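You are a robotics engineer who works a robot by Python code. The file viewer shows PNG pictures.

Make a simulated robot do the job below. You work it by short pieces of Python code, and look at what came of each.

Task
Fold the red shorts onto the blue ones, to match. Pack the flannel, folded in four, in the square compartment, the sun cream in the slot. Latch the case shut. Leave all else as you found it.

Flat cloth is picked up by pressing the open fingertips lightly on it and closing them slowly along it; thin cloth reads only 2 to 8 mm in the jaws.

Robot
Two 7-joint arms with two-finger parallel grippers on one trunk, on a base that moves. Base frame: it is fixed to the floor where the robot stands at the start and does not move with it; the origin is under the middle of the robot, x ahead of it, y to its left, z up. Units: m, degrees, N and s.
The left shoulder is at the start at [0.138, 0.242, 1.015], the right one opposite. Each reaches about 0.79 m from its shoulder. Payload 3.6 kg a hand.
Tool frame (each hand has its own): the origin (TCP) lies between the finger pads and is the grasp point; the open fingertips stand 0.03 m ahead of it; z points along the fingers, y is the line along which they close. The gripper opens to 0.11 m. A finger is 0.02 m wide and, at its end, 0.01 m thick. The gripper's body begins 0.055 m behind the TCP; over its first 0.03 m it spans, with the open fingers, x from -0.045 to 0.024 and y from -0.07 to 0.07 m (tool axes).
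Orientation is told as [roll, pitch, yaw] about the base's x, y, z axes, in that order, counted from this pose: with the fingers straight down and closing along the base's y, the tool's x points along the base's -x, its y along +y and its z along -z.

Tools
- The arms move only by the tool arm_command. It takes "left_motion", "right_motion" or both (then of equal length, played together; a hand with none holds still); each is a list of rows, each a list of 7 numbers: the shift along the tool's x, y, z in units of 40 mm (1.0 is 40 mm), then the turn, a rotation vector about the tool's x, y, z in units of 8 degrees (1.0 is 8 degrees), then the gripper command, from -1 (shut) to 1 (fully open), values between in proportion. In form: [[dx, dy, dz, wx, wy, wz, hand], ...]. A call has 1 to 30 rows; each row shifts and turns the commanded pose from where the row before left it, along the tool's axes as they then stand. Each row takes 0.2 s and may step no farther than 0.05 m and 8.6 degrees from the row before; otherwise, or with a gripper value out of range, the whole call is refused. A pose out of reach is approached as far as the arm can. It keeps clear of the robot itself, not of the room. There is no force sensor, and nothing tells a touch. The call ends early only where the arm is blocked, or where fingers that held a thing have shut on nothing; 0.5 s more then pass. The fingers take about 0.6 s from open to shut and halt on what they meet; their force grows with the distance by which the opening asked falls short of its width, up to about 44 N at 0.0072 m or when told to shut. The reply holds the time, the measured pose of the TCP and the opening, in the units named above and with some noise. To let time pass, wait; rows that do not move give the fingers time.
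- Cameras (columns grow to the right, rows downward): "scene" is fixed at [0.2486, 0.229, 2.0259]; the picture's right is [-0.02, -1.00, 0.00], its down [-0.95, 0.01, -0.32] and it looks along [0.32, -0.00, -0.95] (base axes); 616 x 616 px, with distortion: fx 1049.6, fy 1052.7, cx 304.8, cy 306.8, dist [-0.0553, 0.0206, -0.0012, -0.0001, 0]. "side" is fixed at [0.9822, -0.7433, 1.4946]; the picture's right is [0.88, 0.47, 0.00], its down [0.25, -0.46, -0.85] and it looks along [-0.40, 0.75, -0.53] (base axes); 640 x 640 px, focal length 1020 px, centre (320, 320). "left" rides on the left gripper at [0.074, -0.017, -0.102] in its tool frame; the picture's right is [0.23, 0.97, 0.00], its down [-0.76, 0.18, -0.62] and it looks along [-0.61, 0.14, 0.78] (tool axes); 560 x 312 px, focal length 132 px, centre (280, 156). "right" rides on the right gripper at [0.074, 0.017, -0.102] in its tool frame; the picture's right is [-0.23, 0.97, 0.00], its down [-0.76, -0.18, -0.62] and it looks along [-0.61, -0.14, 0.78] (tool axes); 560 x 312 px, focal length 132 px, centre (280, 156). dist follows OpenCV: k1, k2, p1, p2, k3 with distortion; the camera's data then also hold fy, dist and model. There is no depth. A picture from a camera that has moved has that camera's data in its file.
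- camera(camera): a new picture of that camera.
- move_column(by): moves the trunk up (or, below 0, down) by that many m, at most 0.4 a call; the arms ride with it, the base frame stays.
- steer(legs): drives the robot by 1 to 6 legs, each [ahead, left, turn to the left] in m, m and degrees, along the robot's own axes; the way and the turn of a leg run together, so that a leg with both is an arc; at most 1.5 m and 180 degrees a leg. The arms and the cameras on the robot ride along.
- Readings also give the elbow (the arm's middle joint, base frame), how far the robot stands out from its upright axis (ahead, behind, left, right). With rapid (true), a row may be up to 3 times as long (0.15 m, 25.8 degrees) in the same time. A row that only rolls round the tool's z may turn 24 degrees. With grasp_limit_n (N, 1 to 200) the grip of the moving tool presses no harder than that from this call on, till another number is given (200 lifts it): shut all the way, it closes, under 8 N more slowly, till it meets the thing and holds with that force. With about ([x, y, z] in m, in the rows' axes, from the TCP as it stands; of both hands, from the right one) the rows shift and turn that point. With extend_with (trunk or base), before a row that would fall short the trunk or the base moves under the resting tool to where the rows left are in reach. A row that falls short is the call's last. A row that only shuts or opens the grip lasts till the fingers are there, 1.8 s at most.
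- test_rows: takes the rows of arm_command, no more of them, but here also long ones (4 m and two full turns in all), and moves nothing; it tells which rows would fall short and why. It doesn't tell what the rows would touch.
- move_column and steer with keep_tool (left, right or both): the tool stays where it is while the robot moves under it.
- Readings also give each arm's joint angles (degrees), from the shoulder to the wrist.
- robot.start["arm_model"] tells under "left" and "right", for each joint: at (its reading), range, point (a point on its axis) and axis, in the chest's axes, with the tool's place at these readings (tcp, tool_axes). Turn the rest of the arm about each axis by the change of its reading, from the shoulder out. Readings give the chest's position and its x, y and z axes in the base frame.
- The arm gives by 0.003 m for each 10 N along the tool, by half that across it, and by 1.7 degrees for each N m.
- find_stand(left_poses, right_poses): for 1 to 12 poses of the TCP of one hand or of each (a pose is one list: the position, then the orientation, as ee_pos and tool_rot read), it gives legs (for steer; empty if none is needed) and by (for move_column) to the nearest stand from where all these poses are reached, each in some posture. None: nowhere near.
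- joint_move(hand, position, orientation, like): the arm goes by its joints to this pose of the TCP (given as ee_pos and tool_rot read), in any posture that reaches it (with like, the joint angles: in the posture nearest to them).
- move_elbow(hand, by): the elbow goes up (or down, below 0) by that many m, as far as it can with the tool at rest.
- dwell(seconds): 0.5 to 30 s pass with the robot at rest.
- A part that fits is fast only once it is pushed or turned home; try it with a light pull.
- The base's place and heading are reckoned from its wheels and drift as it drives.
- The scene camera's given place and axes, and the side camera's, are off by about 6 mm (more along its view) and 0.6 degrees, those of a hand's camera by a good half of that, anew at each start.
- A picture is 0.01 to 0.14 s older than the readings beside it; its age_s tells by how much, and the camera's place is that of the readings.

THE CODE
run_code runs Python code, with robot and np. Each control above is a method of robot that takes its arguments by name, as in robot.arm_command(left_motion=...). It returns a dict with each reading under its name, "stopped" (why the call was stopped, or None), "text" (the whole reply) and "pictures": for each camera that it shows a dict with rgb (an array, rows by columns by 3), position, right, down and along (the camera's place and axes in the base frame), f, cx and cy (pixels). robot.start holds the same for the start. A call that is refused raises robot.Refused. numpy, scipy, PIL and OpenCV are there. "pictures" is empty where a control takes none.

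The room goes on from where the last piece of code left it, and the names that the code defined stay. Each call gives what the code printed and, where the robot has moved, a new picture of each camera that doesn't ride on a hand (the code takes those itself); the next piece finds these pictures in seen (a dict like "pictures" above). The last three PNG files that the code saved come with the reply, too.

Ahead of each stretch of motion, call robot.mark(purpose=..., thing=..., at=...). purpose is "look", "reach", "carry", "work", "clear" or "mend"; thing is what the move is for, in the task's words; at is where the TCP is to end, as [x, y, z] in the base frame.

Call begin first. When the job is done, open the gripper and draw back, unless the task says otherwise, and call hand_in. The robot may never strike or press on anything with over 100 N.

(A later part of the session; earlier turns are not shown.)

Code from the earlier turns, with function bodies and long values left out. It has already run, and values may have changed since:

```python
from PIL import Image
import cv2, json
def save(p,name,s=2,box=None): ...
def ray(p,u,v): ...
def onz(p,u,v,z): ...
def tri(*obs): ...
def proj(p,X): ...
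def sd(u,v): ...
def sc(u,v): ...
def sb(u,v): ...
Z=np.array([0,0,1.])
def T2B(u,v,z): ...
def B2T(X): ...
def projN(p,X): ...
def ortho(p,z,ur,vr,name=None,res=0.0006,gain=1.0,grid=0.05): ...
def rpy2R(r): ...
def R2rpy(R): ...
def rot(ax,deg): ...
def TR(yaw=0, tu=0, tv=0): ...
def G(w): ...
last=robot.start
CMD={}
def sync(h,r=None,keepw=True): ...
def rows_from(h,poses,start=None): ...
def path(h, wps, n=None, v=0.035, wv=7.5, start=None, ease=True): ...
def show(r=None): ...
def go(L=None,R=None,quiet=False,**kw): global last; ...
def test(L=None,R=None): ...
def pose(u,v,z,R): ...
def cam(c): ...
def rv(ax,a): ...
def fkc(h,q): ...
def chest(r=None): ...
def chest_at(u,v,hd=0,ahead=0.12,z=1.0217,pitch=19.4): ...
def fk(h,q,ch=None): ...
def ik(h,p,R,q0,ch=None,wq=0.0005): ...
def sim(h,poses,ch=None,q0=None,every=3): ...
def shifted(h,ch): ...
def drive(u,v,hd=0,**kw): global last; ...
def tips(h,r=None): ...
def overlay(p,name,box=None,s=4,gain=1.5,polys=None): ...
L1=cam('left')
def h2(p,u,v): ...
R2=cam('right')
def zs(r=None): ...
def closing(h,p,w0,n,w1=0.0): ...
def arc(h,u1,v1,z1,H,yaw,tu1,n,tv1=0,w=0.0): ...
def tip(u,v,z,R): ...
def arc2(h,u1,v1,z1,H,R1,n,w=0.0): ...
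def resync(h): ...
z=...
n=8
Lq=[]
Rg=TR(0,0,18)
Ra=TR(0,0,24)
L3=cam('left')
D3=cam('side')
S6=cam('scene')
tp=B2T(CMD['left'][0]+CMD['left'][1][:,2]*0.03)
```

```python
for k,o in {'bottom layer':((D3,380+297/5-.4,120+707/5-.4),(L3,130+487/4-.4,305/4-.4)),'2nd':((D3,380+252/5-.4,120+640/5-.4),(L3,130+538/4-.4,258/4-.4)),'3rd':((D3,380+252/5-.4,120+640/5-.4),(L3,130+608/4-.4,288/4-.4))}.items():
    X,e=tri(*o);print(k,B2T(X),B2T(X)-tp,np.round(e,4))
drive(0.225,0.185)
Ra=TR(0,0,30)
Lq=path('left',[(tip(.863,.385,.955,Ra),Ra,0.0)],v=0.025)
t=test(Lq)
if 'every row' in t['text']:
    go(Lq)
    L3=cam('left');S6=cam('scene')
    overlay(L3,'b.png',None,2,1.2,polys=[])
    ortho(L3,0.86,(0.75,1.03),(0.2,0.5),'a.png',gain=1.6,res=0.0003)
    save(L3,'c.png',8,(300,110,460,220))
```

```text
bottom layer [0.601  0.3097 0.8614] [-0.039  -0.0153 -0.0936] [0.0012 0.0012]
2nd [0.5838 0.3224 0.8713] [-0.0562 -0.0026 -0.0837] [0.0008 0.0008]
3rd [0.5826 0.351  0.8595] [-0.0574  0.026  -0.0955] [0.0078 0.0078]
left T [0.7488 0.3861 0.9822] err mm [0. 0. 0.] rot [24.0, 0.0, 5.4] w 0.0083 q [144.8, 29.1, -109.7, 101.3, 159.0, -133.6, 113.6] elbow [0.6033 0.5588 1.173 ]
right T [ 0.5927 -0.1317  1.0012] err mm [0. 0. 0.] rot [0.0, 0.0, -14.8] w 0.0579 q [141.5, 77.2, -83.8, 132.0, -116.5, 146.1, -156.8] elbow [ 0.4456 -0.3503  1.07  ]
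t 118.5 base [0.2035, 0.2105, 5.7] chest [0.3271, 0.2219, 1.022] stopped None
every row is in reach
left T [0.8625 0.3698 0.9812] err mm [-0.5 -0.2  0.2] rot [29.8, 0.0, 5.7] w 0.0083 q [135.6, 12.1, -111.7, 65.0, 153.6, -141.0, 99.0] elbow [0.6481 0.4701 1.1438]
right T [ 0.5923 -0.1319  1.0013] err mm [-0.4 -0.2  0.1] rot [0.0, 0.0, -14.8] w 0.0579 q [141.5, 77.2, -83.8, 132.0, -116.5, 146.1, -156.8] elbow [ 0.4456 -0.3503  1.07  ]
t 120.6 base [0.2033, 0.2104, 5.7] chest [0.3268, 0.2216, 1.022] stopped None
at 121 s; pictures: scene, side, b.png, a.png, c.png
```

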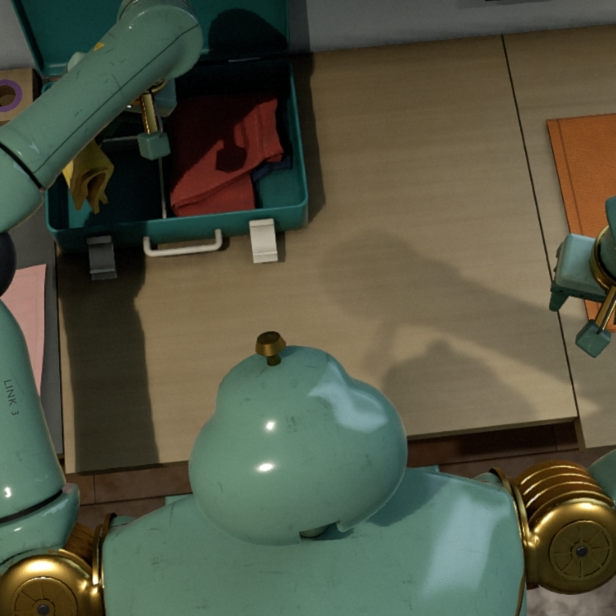

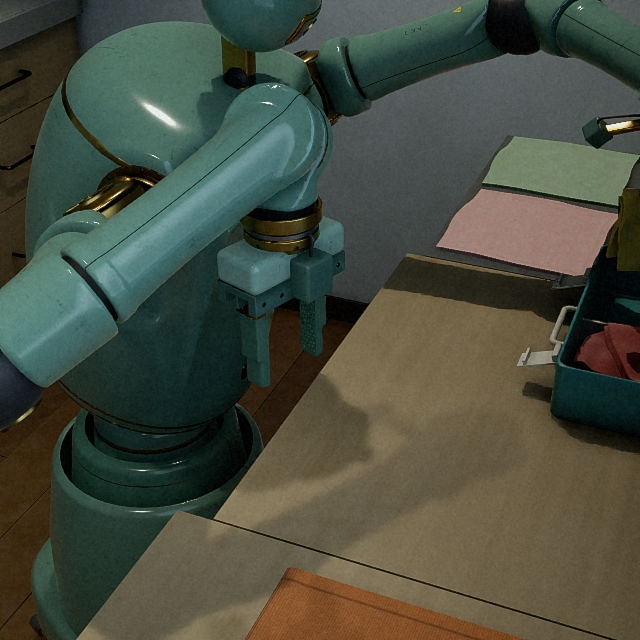

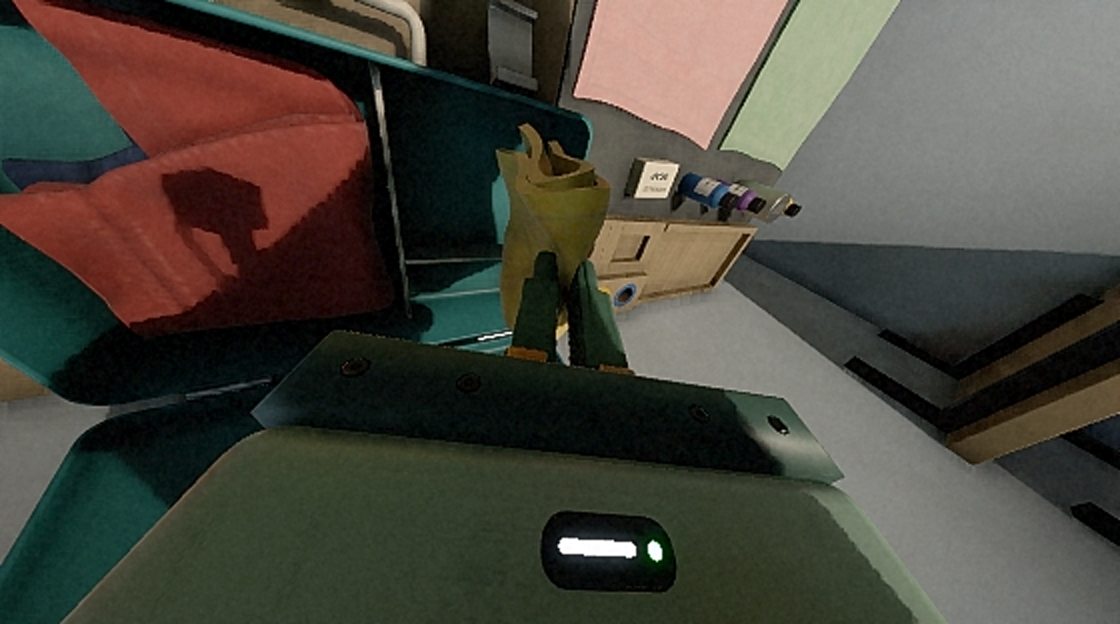

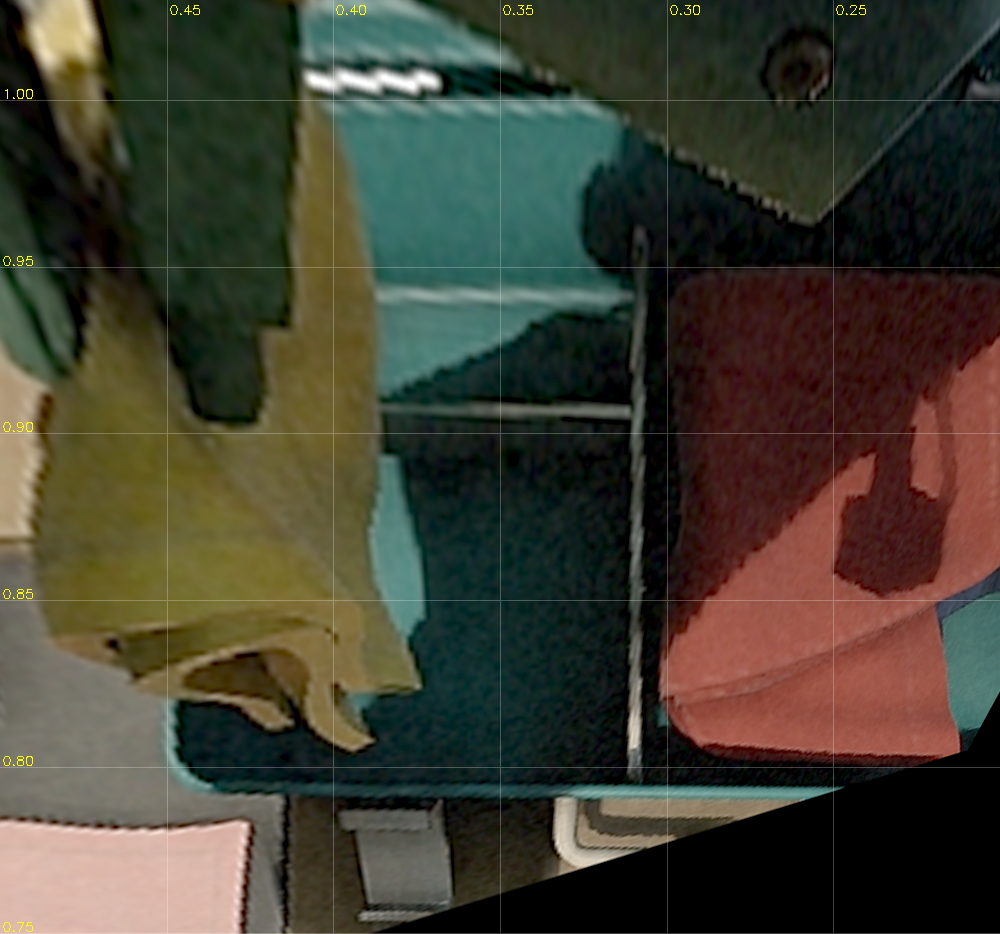

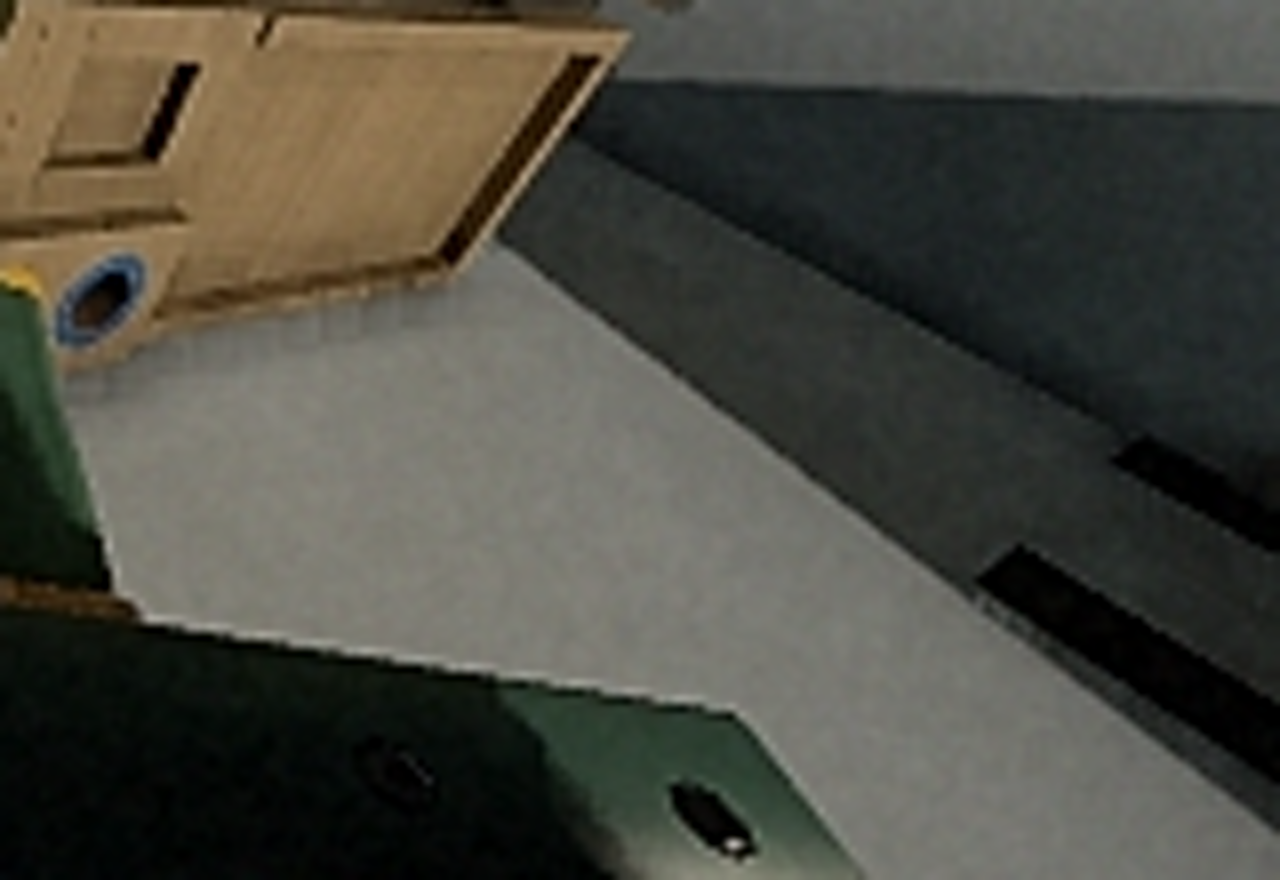

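```python
Ra=TR(0,0,30);Rb=TR(0,0,32)
Lq=path('left',[(tip(.863,.402,.925,Ra),Ra,0),(tip(.863,.424,.892,Rb),Rb,0),(tip(.863,.420,.878,Rb),Rb,0),(tip(.863,.385,.866,Rb),Rb,0),(tip(.863,.355,.846,Ra),Ra,0),(tip(.863,.341,.824,TR(0,0,22)),TR(0,0,22),0),(tip(.863,.342,.810,TR(0,0,17)),TR(0,0,17),0)],v=0.014)
t=test(Lq)
if 'every row' in t['text']:
    go(Lq)
    L3=cam('left');S6=cam('scene')
    overlay(L3,'b.png',None,2,1.7,polys=[])
    overlay(S6,'c.png',(30,60,230,260),5,1.8,polys=[])
```

```text
every row is in reach
left T [0.8629 0.3324 0.8395] err mm [-0.1 -0.8  0.8] rot [17.1, -0.1, 5.3] w 0.0082 q [117.8, 16.3, -103.2, 71.8, 131.0, -118.4, 93.9] elbow [0.6702 0.4912 1.054 ]
right T [ 0.5924 -0.1322  1.0011] err mm [-0.3 -0.5 -0.1] rot [0.0, 0.0, -14.8] w 0.0579 q [141.5, 77.2, -83.8, 132.0, -116.5, 146.1, -156.8] elbow [ 0.4456 -0.3503  1.07  ]
t 124.9 base [0.2033, 0.2104, 5.7] chest [0.3268, 0.2214, 1.022] stopped None
at 125 s; pictures: scene, side, b.png, c.png
```

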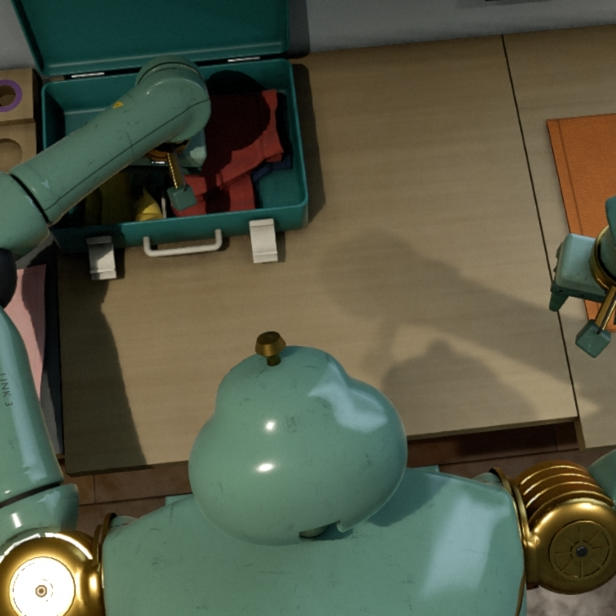

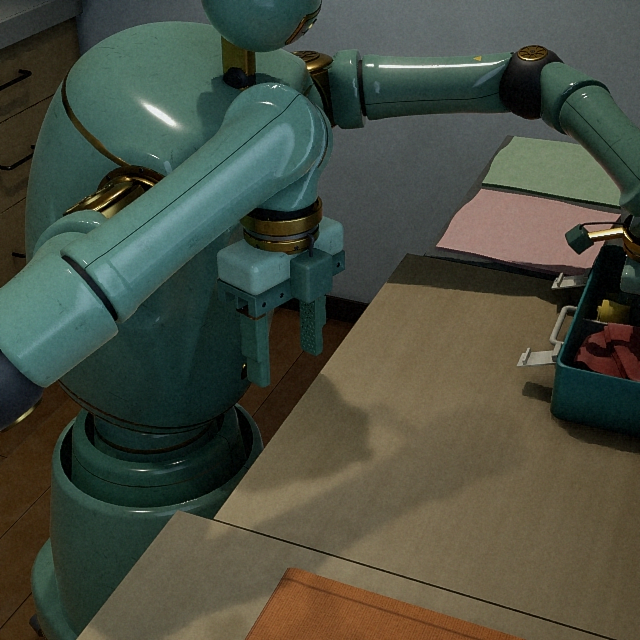

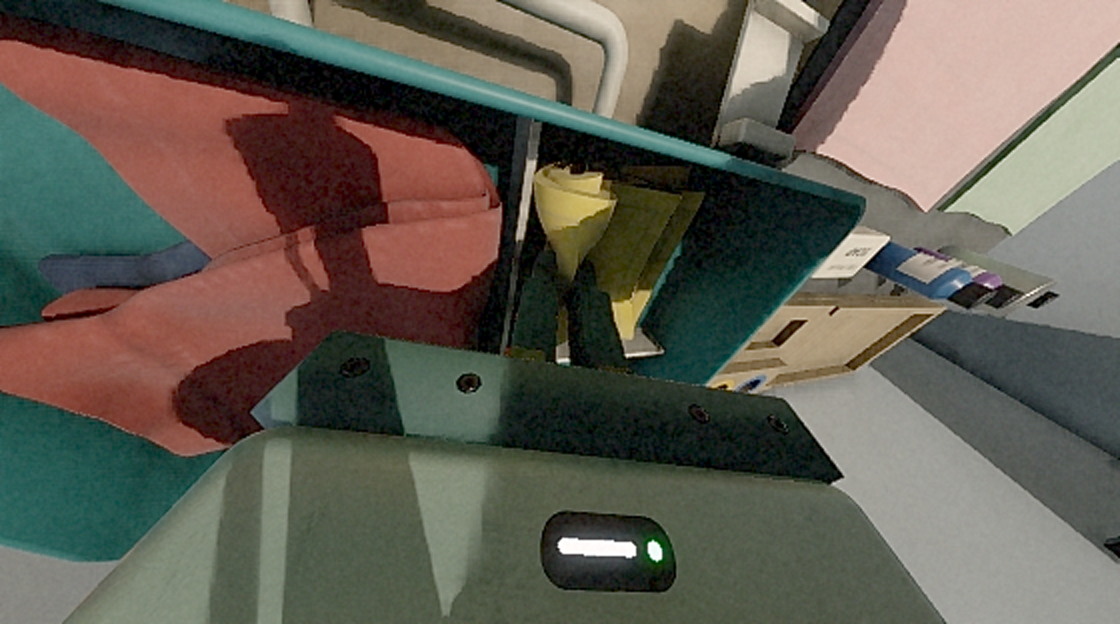

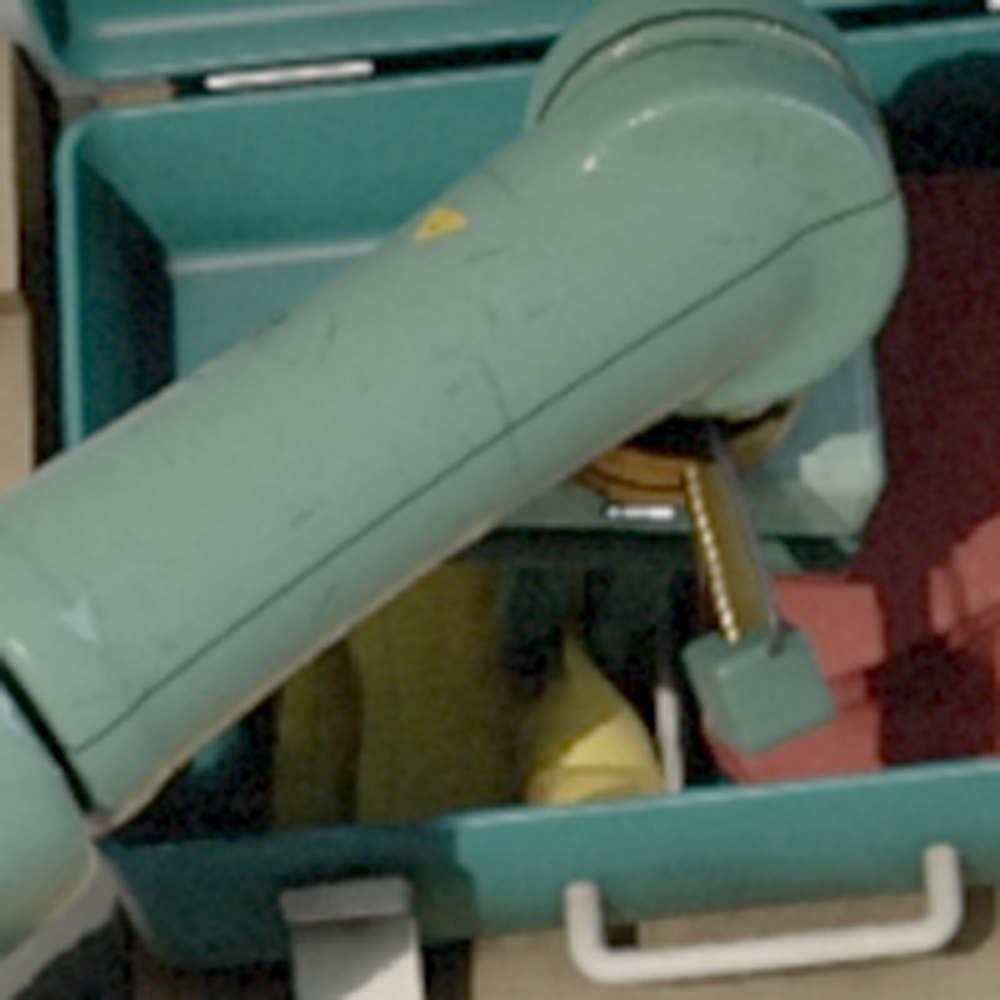

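```python
Lin=L3
robot.mark(purpose='clear',thing='flannel',at=[float(x) for x in T2B(0.80,0.42,0.98)])
Ra=TR(0,0,14)
Lq=path('left',[(tip(.863,.347,.807,Ra),Ra,0.0),(tip(.863,.348,.807,TR(0,0,10)),TR(0,0,10),.026),(tip(.863,.340,.83,TR(0,0,8)),TR(0,0,8),.026)],n=6,ease=False)
Lq+=path('left',[(tip(.86,.342,.885,TR(0,0,8)),TR(0,0,8),.035),(tip(.79,.42,.96,TR(0,5,10)),TR(0,5,10),.06)],start=Lq[-1],v=0.03)
t=test(Lq)
go(Lq)
L4=cam('left');S6=cam('scene')
overlay(L4,'b.png',None,2,1.3,polys=[])
overlay(S6,'c.png',(30,60,230,260),5,1.8,polys=[])
save(L4,'a.png',8,(320,90,480,220))
```

```text
every row is in reach
left T [0.7866 0.414  0.9891] err mm [-0.8 -0.8 -0.3] rot [9.8, -4.9, 4.8] w 0.0582 q [138.4, 39.7, -100.1, 98.1, 148.0, -126.1, 100.4] elbow [0.5928 0.608  1.1371]
right T [ 0.5923 -0.1321  1.0012] err mm [-0.4 -0.4  0. ] rot [0.0, 0.0, -14.8] w 0.0579 q [141.5, 77.2, -83.8, 132.0, -116.5, 146.1, -156.8] elbow [ 0.4456 -0.3503  1.07  ]
t 128.4 base [0.2033, 0.2104, 5.7] chest [0.3269, 0.2215, 1.0219] stopped None
at 128 s; pictures: scene, side, b.png, c.png, a.png
```

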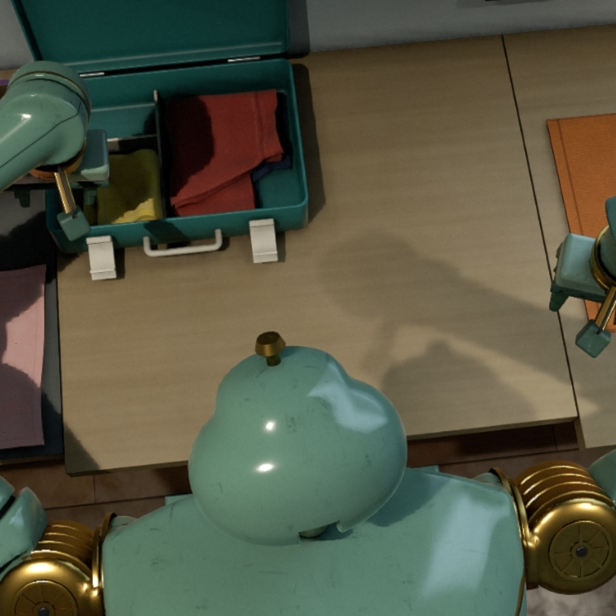

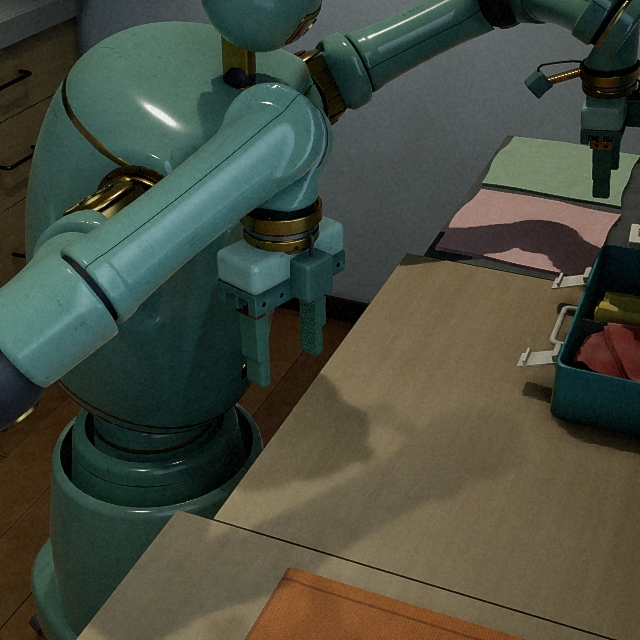

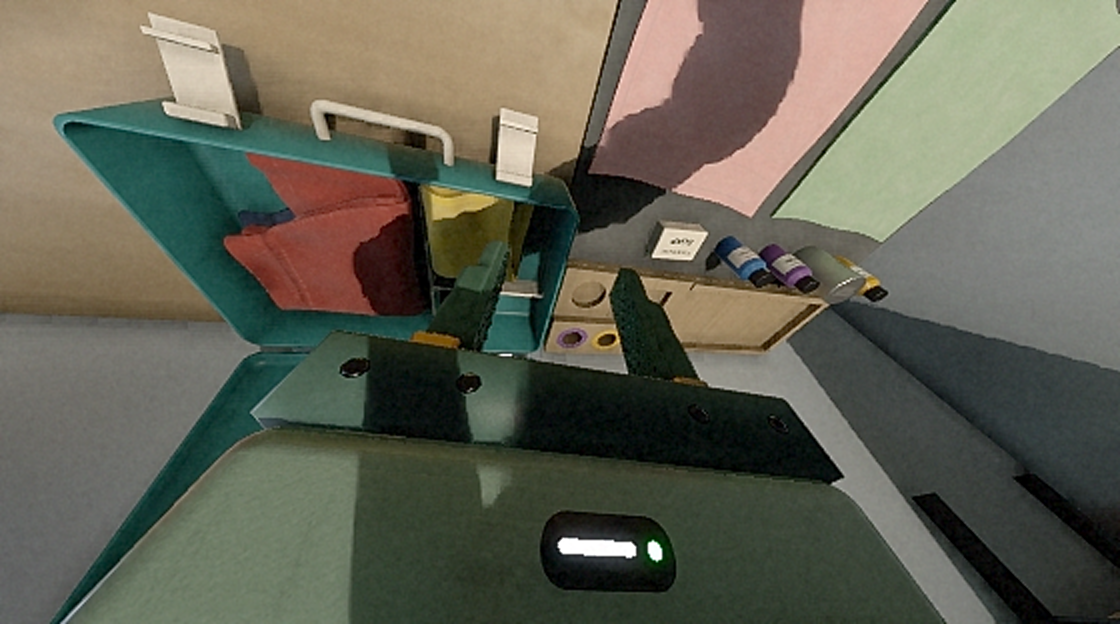

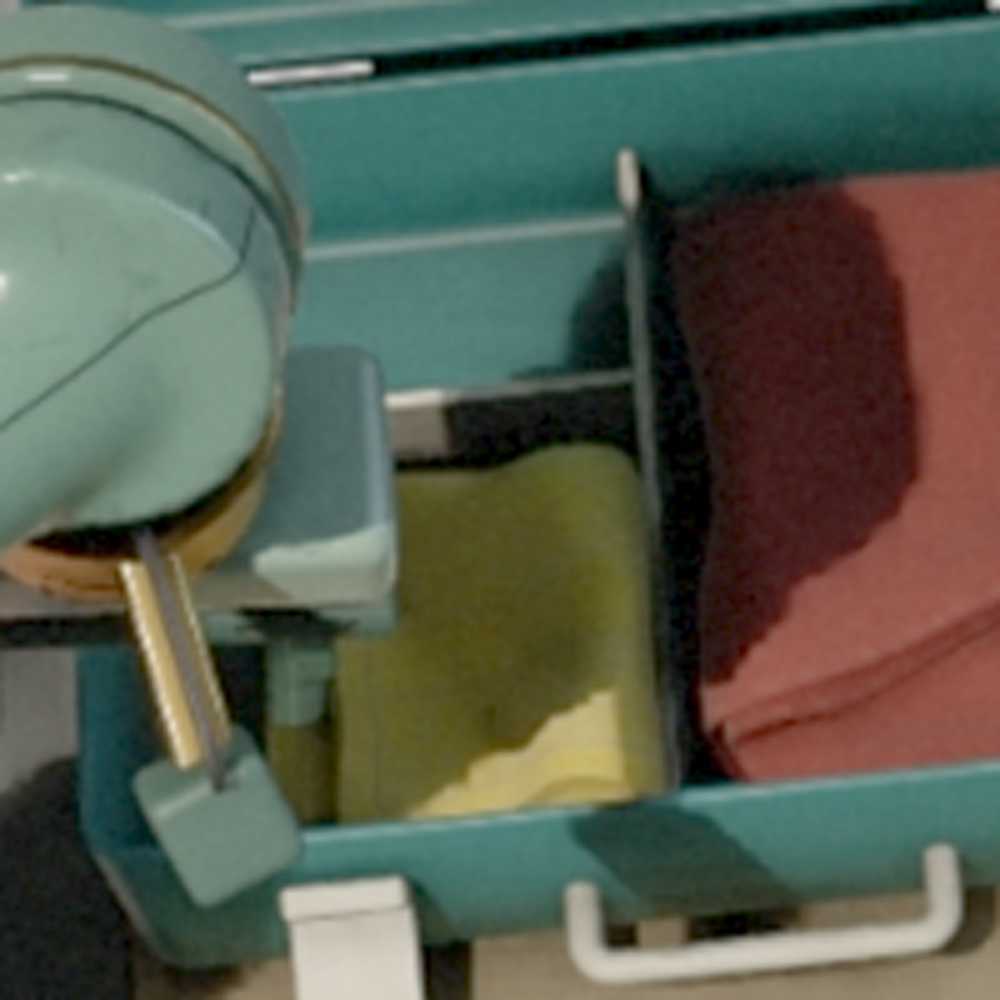

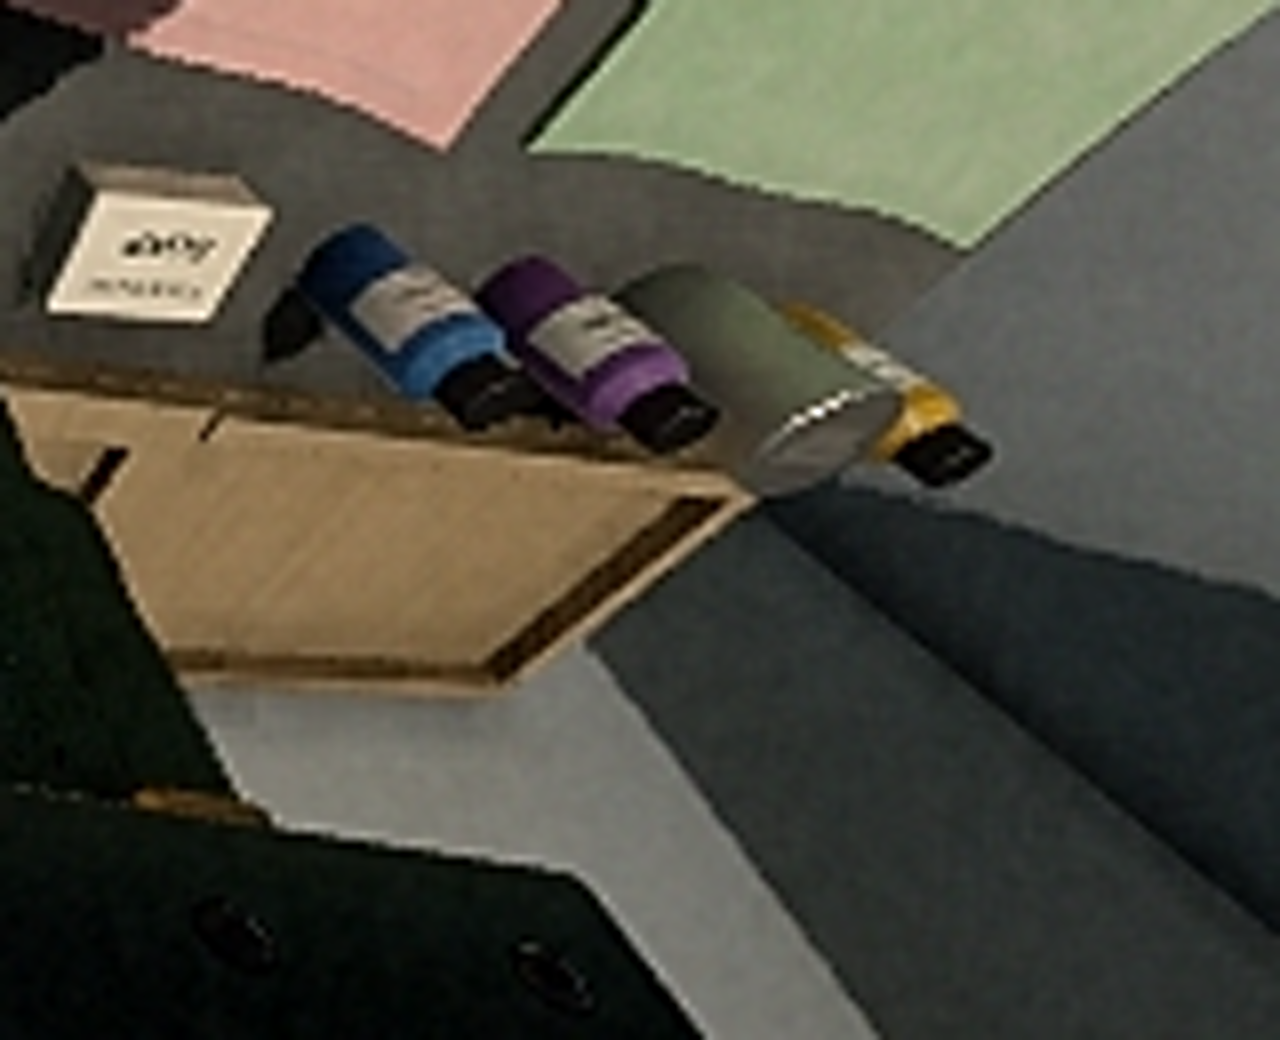

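```python
for k,o in {'blue':((L4,320+493/8-.5,90+397/8-.5),(L1,360+440/10-.5,160+412/10-.5)),'purple':((L4,320+678/8-.5,90+420/8-.5),(L1,360+640/10-.5,160+440/10-.5)),'yellow':((L4,320+952/8-.5,90+458/8-.5),(L1,360+975/10-.5,160+495/10-.5)),'cup':((L4,320+822/8-.5,90+440/8-.5),(L1,360+810/10-.5,160+470/10-.5))}.items():
    X,e=tri(*o);print(k,B2T(X),np.round(e,4))
def rect(p,dirv,name,fov=60,size=900,gain=1.3):
    # re-project a hand picture as an upright pinhole view
    a=np.array(dirv,float);a/=np.linalg.norm(a);r=np.cross(a,Z);r/=np.linalg.norm(r);d=np.cross(a,r)
    f=size/2/np.tan(np.radians(fov/2));xx,yy=np.meshgrid(np.arange(size)-size/2,np.arange(size)-size/2)
    X=p['position']+a+xx[...,None]/f*r+yy[...,None]/f*d
    u,v=projN(p,X);im=cv2.remap(p['rgb'],u.astype(np.float32),v.astype(np.float32),cv2.INTER_LANCZOS4)
    im=np.clip(255*(im/255.)**(1/gain),0,255).astype(np.uint8)
    if name: Image.fromarray(im).save(name)
    return im
rect(L4,T2B(0.84,0.78,0.82)-L4['position'],'a.png',40)
rect(R2,ray(R2,50,295)[1],'b.png',40)
rect(L4,ray(L4,520,260)[1],'c.png',70)
```

```text
blue [0.8346 0.6945 0.8659] [0.0007 0.0007]
purple [0.8355 0.7757 0.8644] [0.0005 0.0005]
yellow [0.8378 0.9195 0.864 ] [0.0006 0.0006]
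cup [0.8353 0.8426 0.8663] [0.0001 0.0001]
at 128 s; pictures: a.png, b.png, c.png
```

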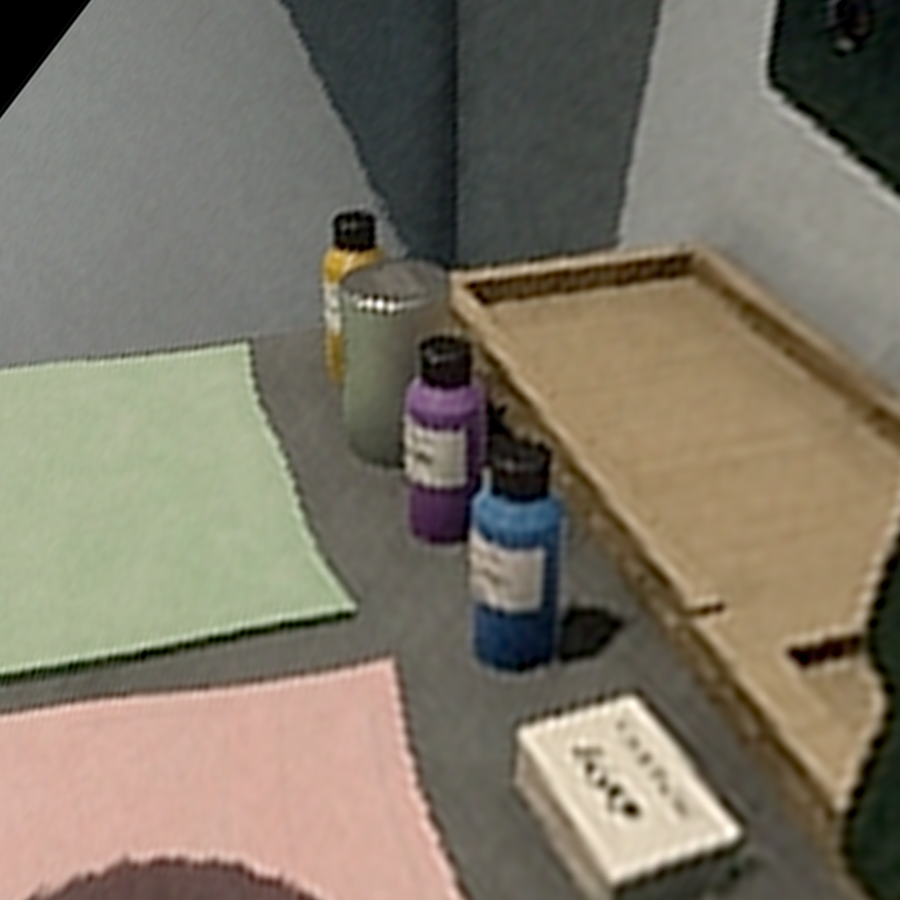

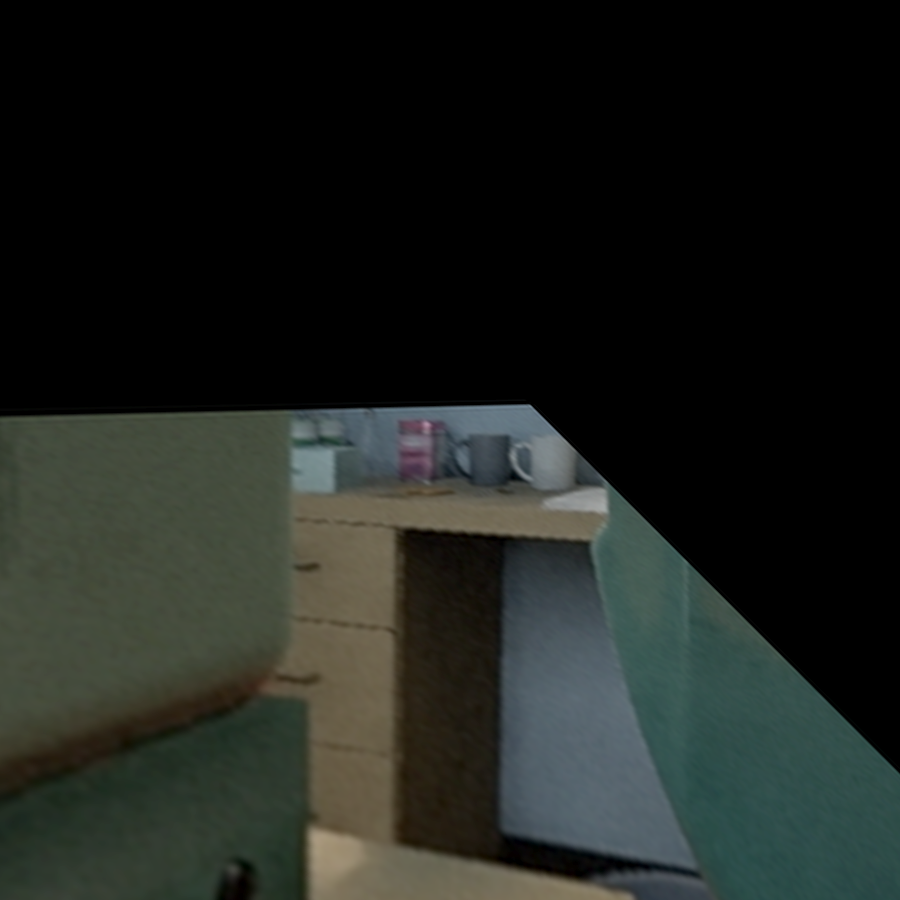

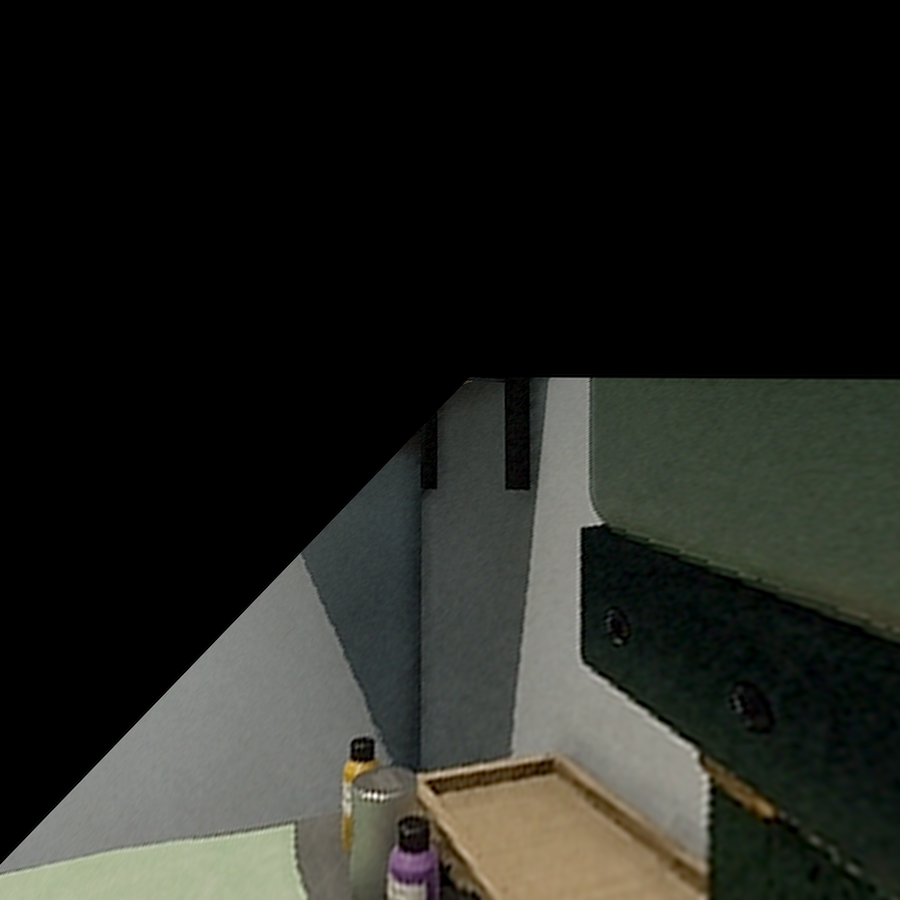

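```python
robot.mark(purpose='look',thing='sun cream',at=[float(x) for x in T2B(0.845,0.75,0.905)])
drive(0.215,0.50)
Rk=TR(0,72,0)
Lq=path('left',[(T2B(.82,.745,.95),TR(0,40,0),.055),(T2B(.845,.752,.903),Rk,.055)],n=13)
sim('left',Lq)
t=test(Lq)
```

```text
left T [0.7822 0.7322 0.9897] err mm [0. 0. 0.] rot [9.8, -4.9, 4.8] w 0.0582 q [138.5, 39.6, -100.2, 97.8, 148.2, -126.2, 100.3] elbow [0.5885 0.9268 1.1371]
right T [0.5871 0.1865 1.001 ] err mm [0. 0. 0.] rot [0.0, 0.0, -14.8] w 0.0579 q [141.5, 77.2, -83.8, 132.0, -116.5, 146.1, -156.8] elbow [ 0.4399 -0.0313  1.0701]
t 131.0 base [0.1699, 0.5287, 5.1] chest [0.2915, 0.5382, 1.0217] stopped None
0 [0.7856 0.7334 0.987 ] [ 137.   41.  -98.  100.  144. -124.  100.] err 0.0 0.0 elb [0.59 0.93 1.13]
3 [0.8049 0.7402 0.9688] [ 129.   49.  -91.  111.  119. -110.   97.] err 0.0 0.0 elb [0.57 0.97 1.09]
6 [0.8217 0.7455 0.9475] [119.  57. -87. 122.  91. -95.  96.] err 0.0 0.0 elb [0.55 0.99 1.05]
9 [0.8362 0.7497 0.9226] [109.  61. -88. 129.  58. -85. 103.] err 0.0 0.0 elb [0.54 1.01 1.01]
12 [0.845 0.752 0.903] [100.  61. -91. 130.  32. -81. 110.] err 0.0 0.0 elb [0.53 1.01 0.99]
every row is in reach
at 131 s; pictures: scene, side
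```

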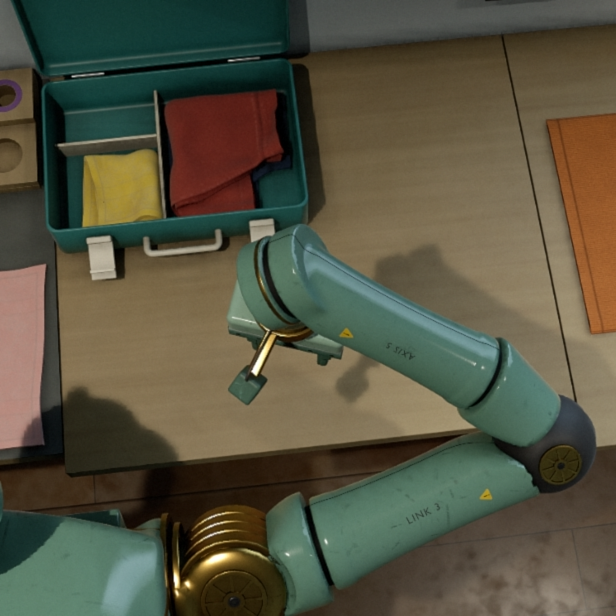

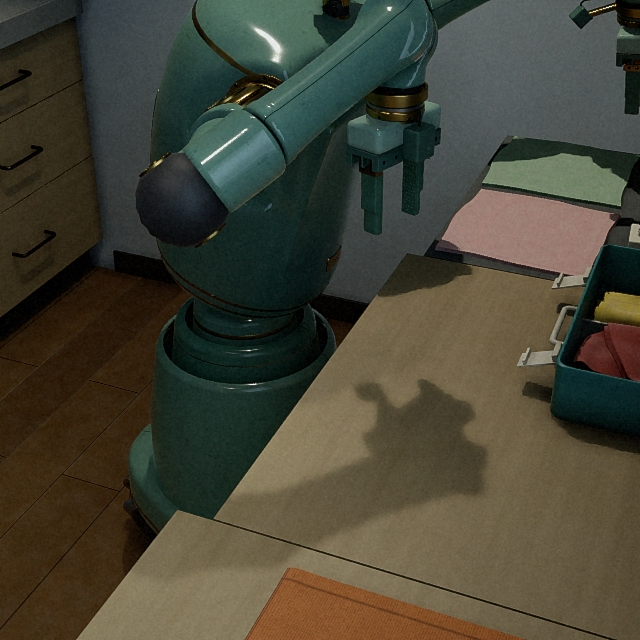

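```python
L5=cam('left')
overlay(L5,'b.png',None,2,1.2,polys=[])
rect(L5,T2B(0.835,0.80,0.82)-L5['position'],'a.png',70)
overlay(seen['scene'],'c.png',(30,60,320,260),4,1.4,polys=[])
```

```text
at 131 s; pictures: b.png, a.png, c.png
```

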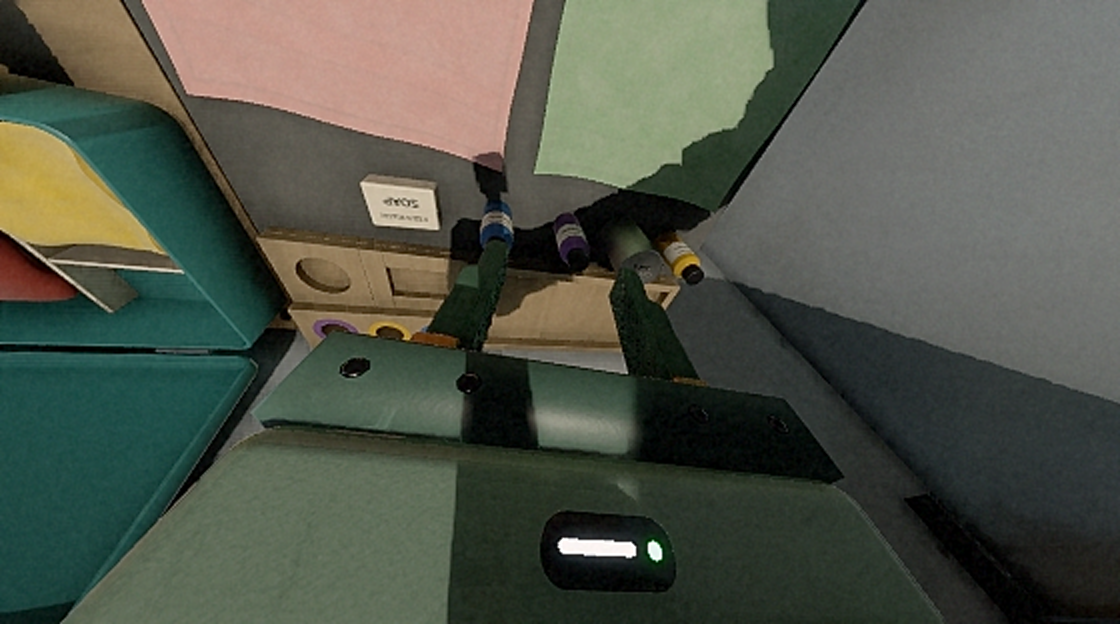

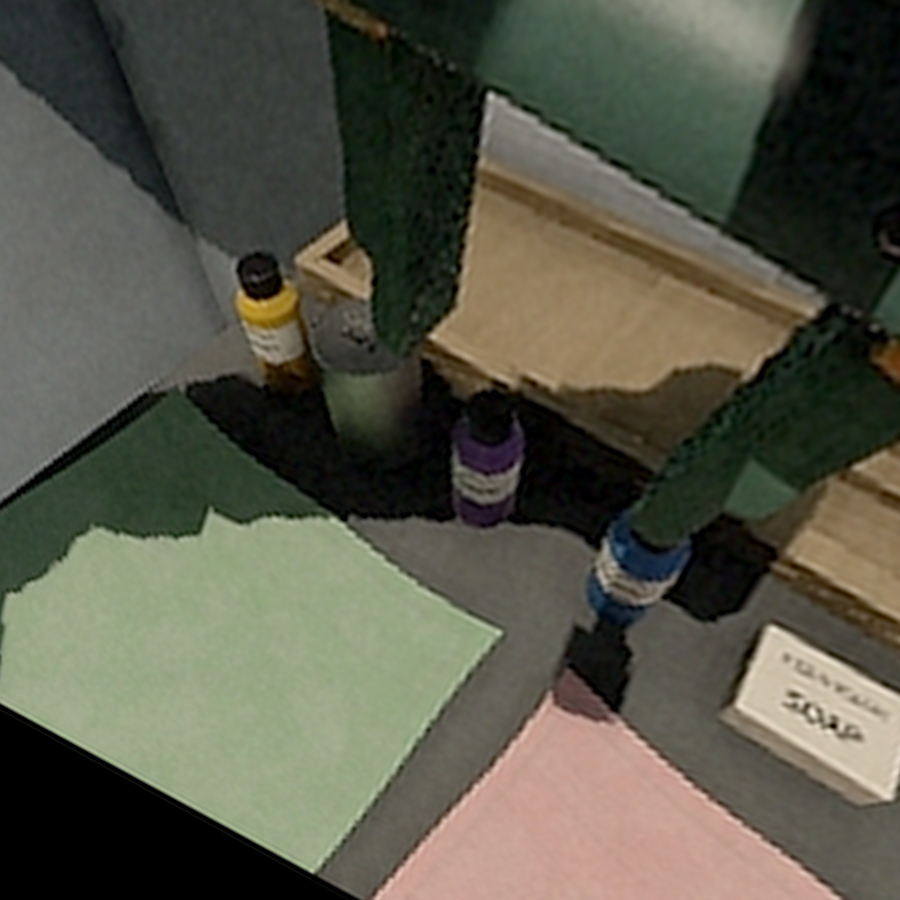

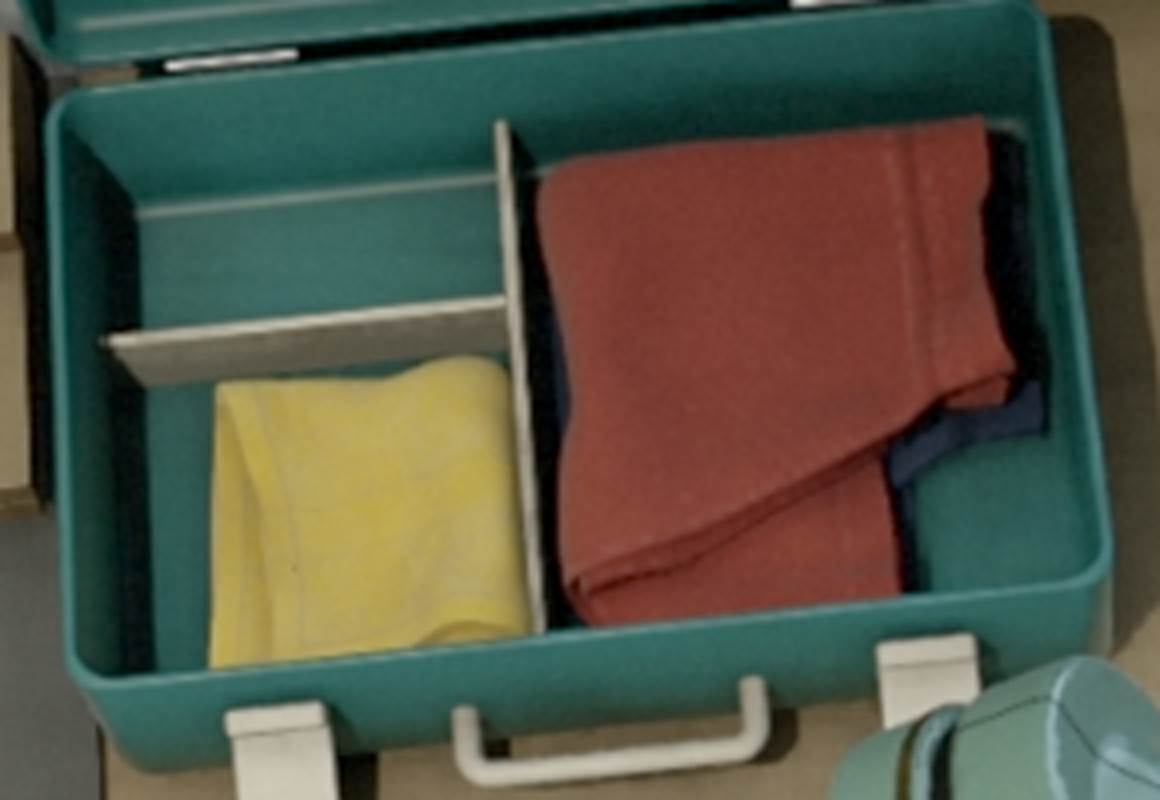

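```python
go(Lq)
def stack(c,n=6):
    ps=[cam(c) for i in range(n)]
    p=dict(ps[-1]);p['rgb']=np.mean([q['rgb'].astype(float) for q in ps],0).round().astype(np.uint8);return p
L6=stack('left')
overlay(L6,'b.png',None,2,1.3,polys=[])
ims=[rect(L6,T2B(0.82,v,0.825)-L6['position'],None,fov,500,1.6) for v,fov in((0.92,18),(0.776,32),(0.695,32))]
Image.fromarray(np.hstack(ims)).save('a.png')
```

```text
left T [0.8449 0.7525 0.9028] err mm [-0.1  0.5 -0.2] rot [0.1, -72.1, 5.3] w 0.0554 q [98.5, 61.5, -89.0, 129.8, 31.6, -81.2, 109.6] elbow [0.5321 1.0096 0.983 ]
right T [0.587  0.1865 1.001 ] err mm [-0.1  0.   0. ] rot [0.0, 0.0, -14.8] w 0.0579 q [141.5, 77.2, -83.8, 132.0, -116.5, 146.1, -156.8] elbow [ 0.4399 -0.0313  1.0701]
t 134.2 base [0.1699, 0.5285, 5.1] chest [0.2915, 0.5383, 1.0217] stopped None
at 134 s; pictures: scene, side, b.png, a.png
```

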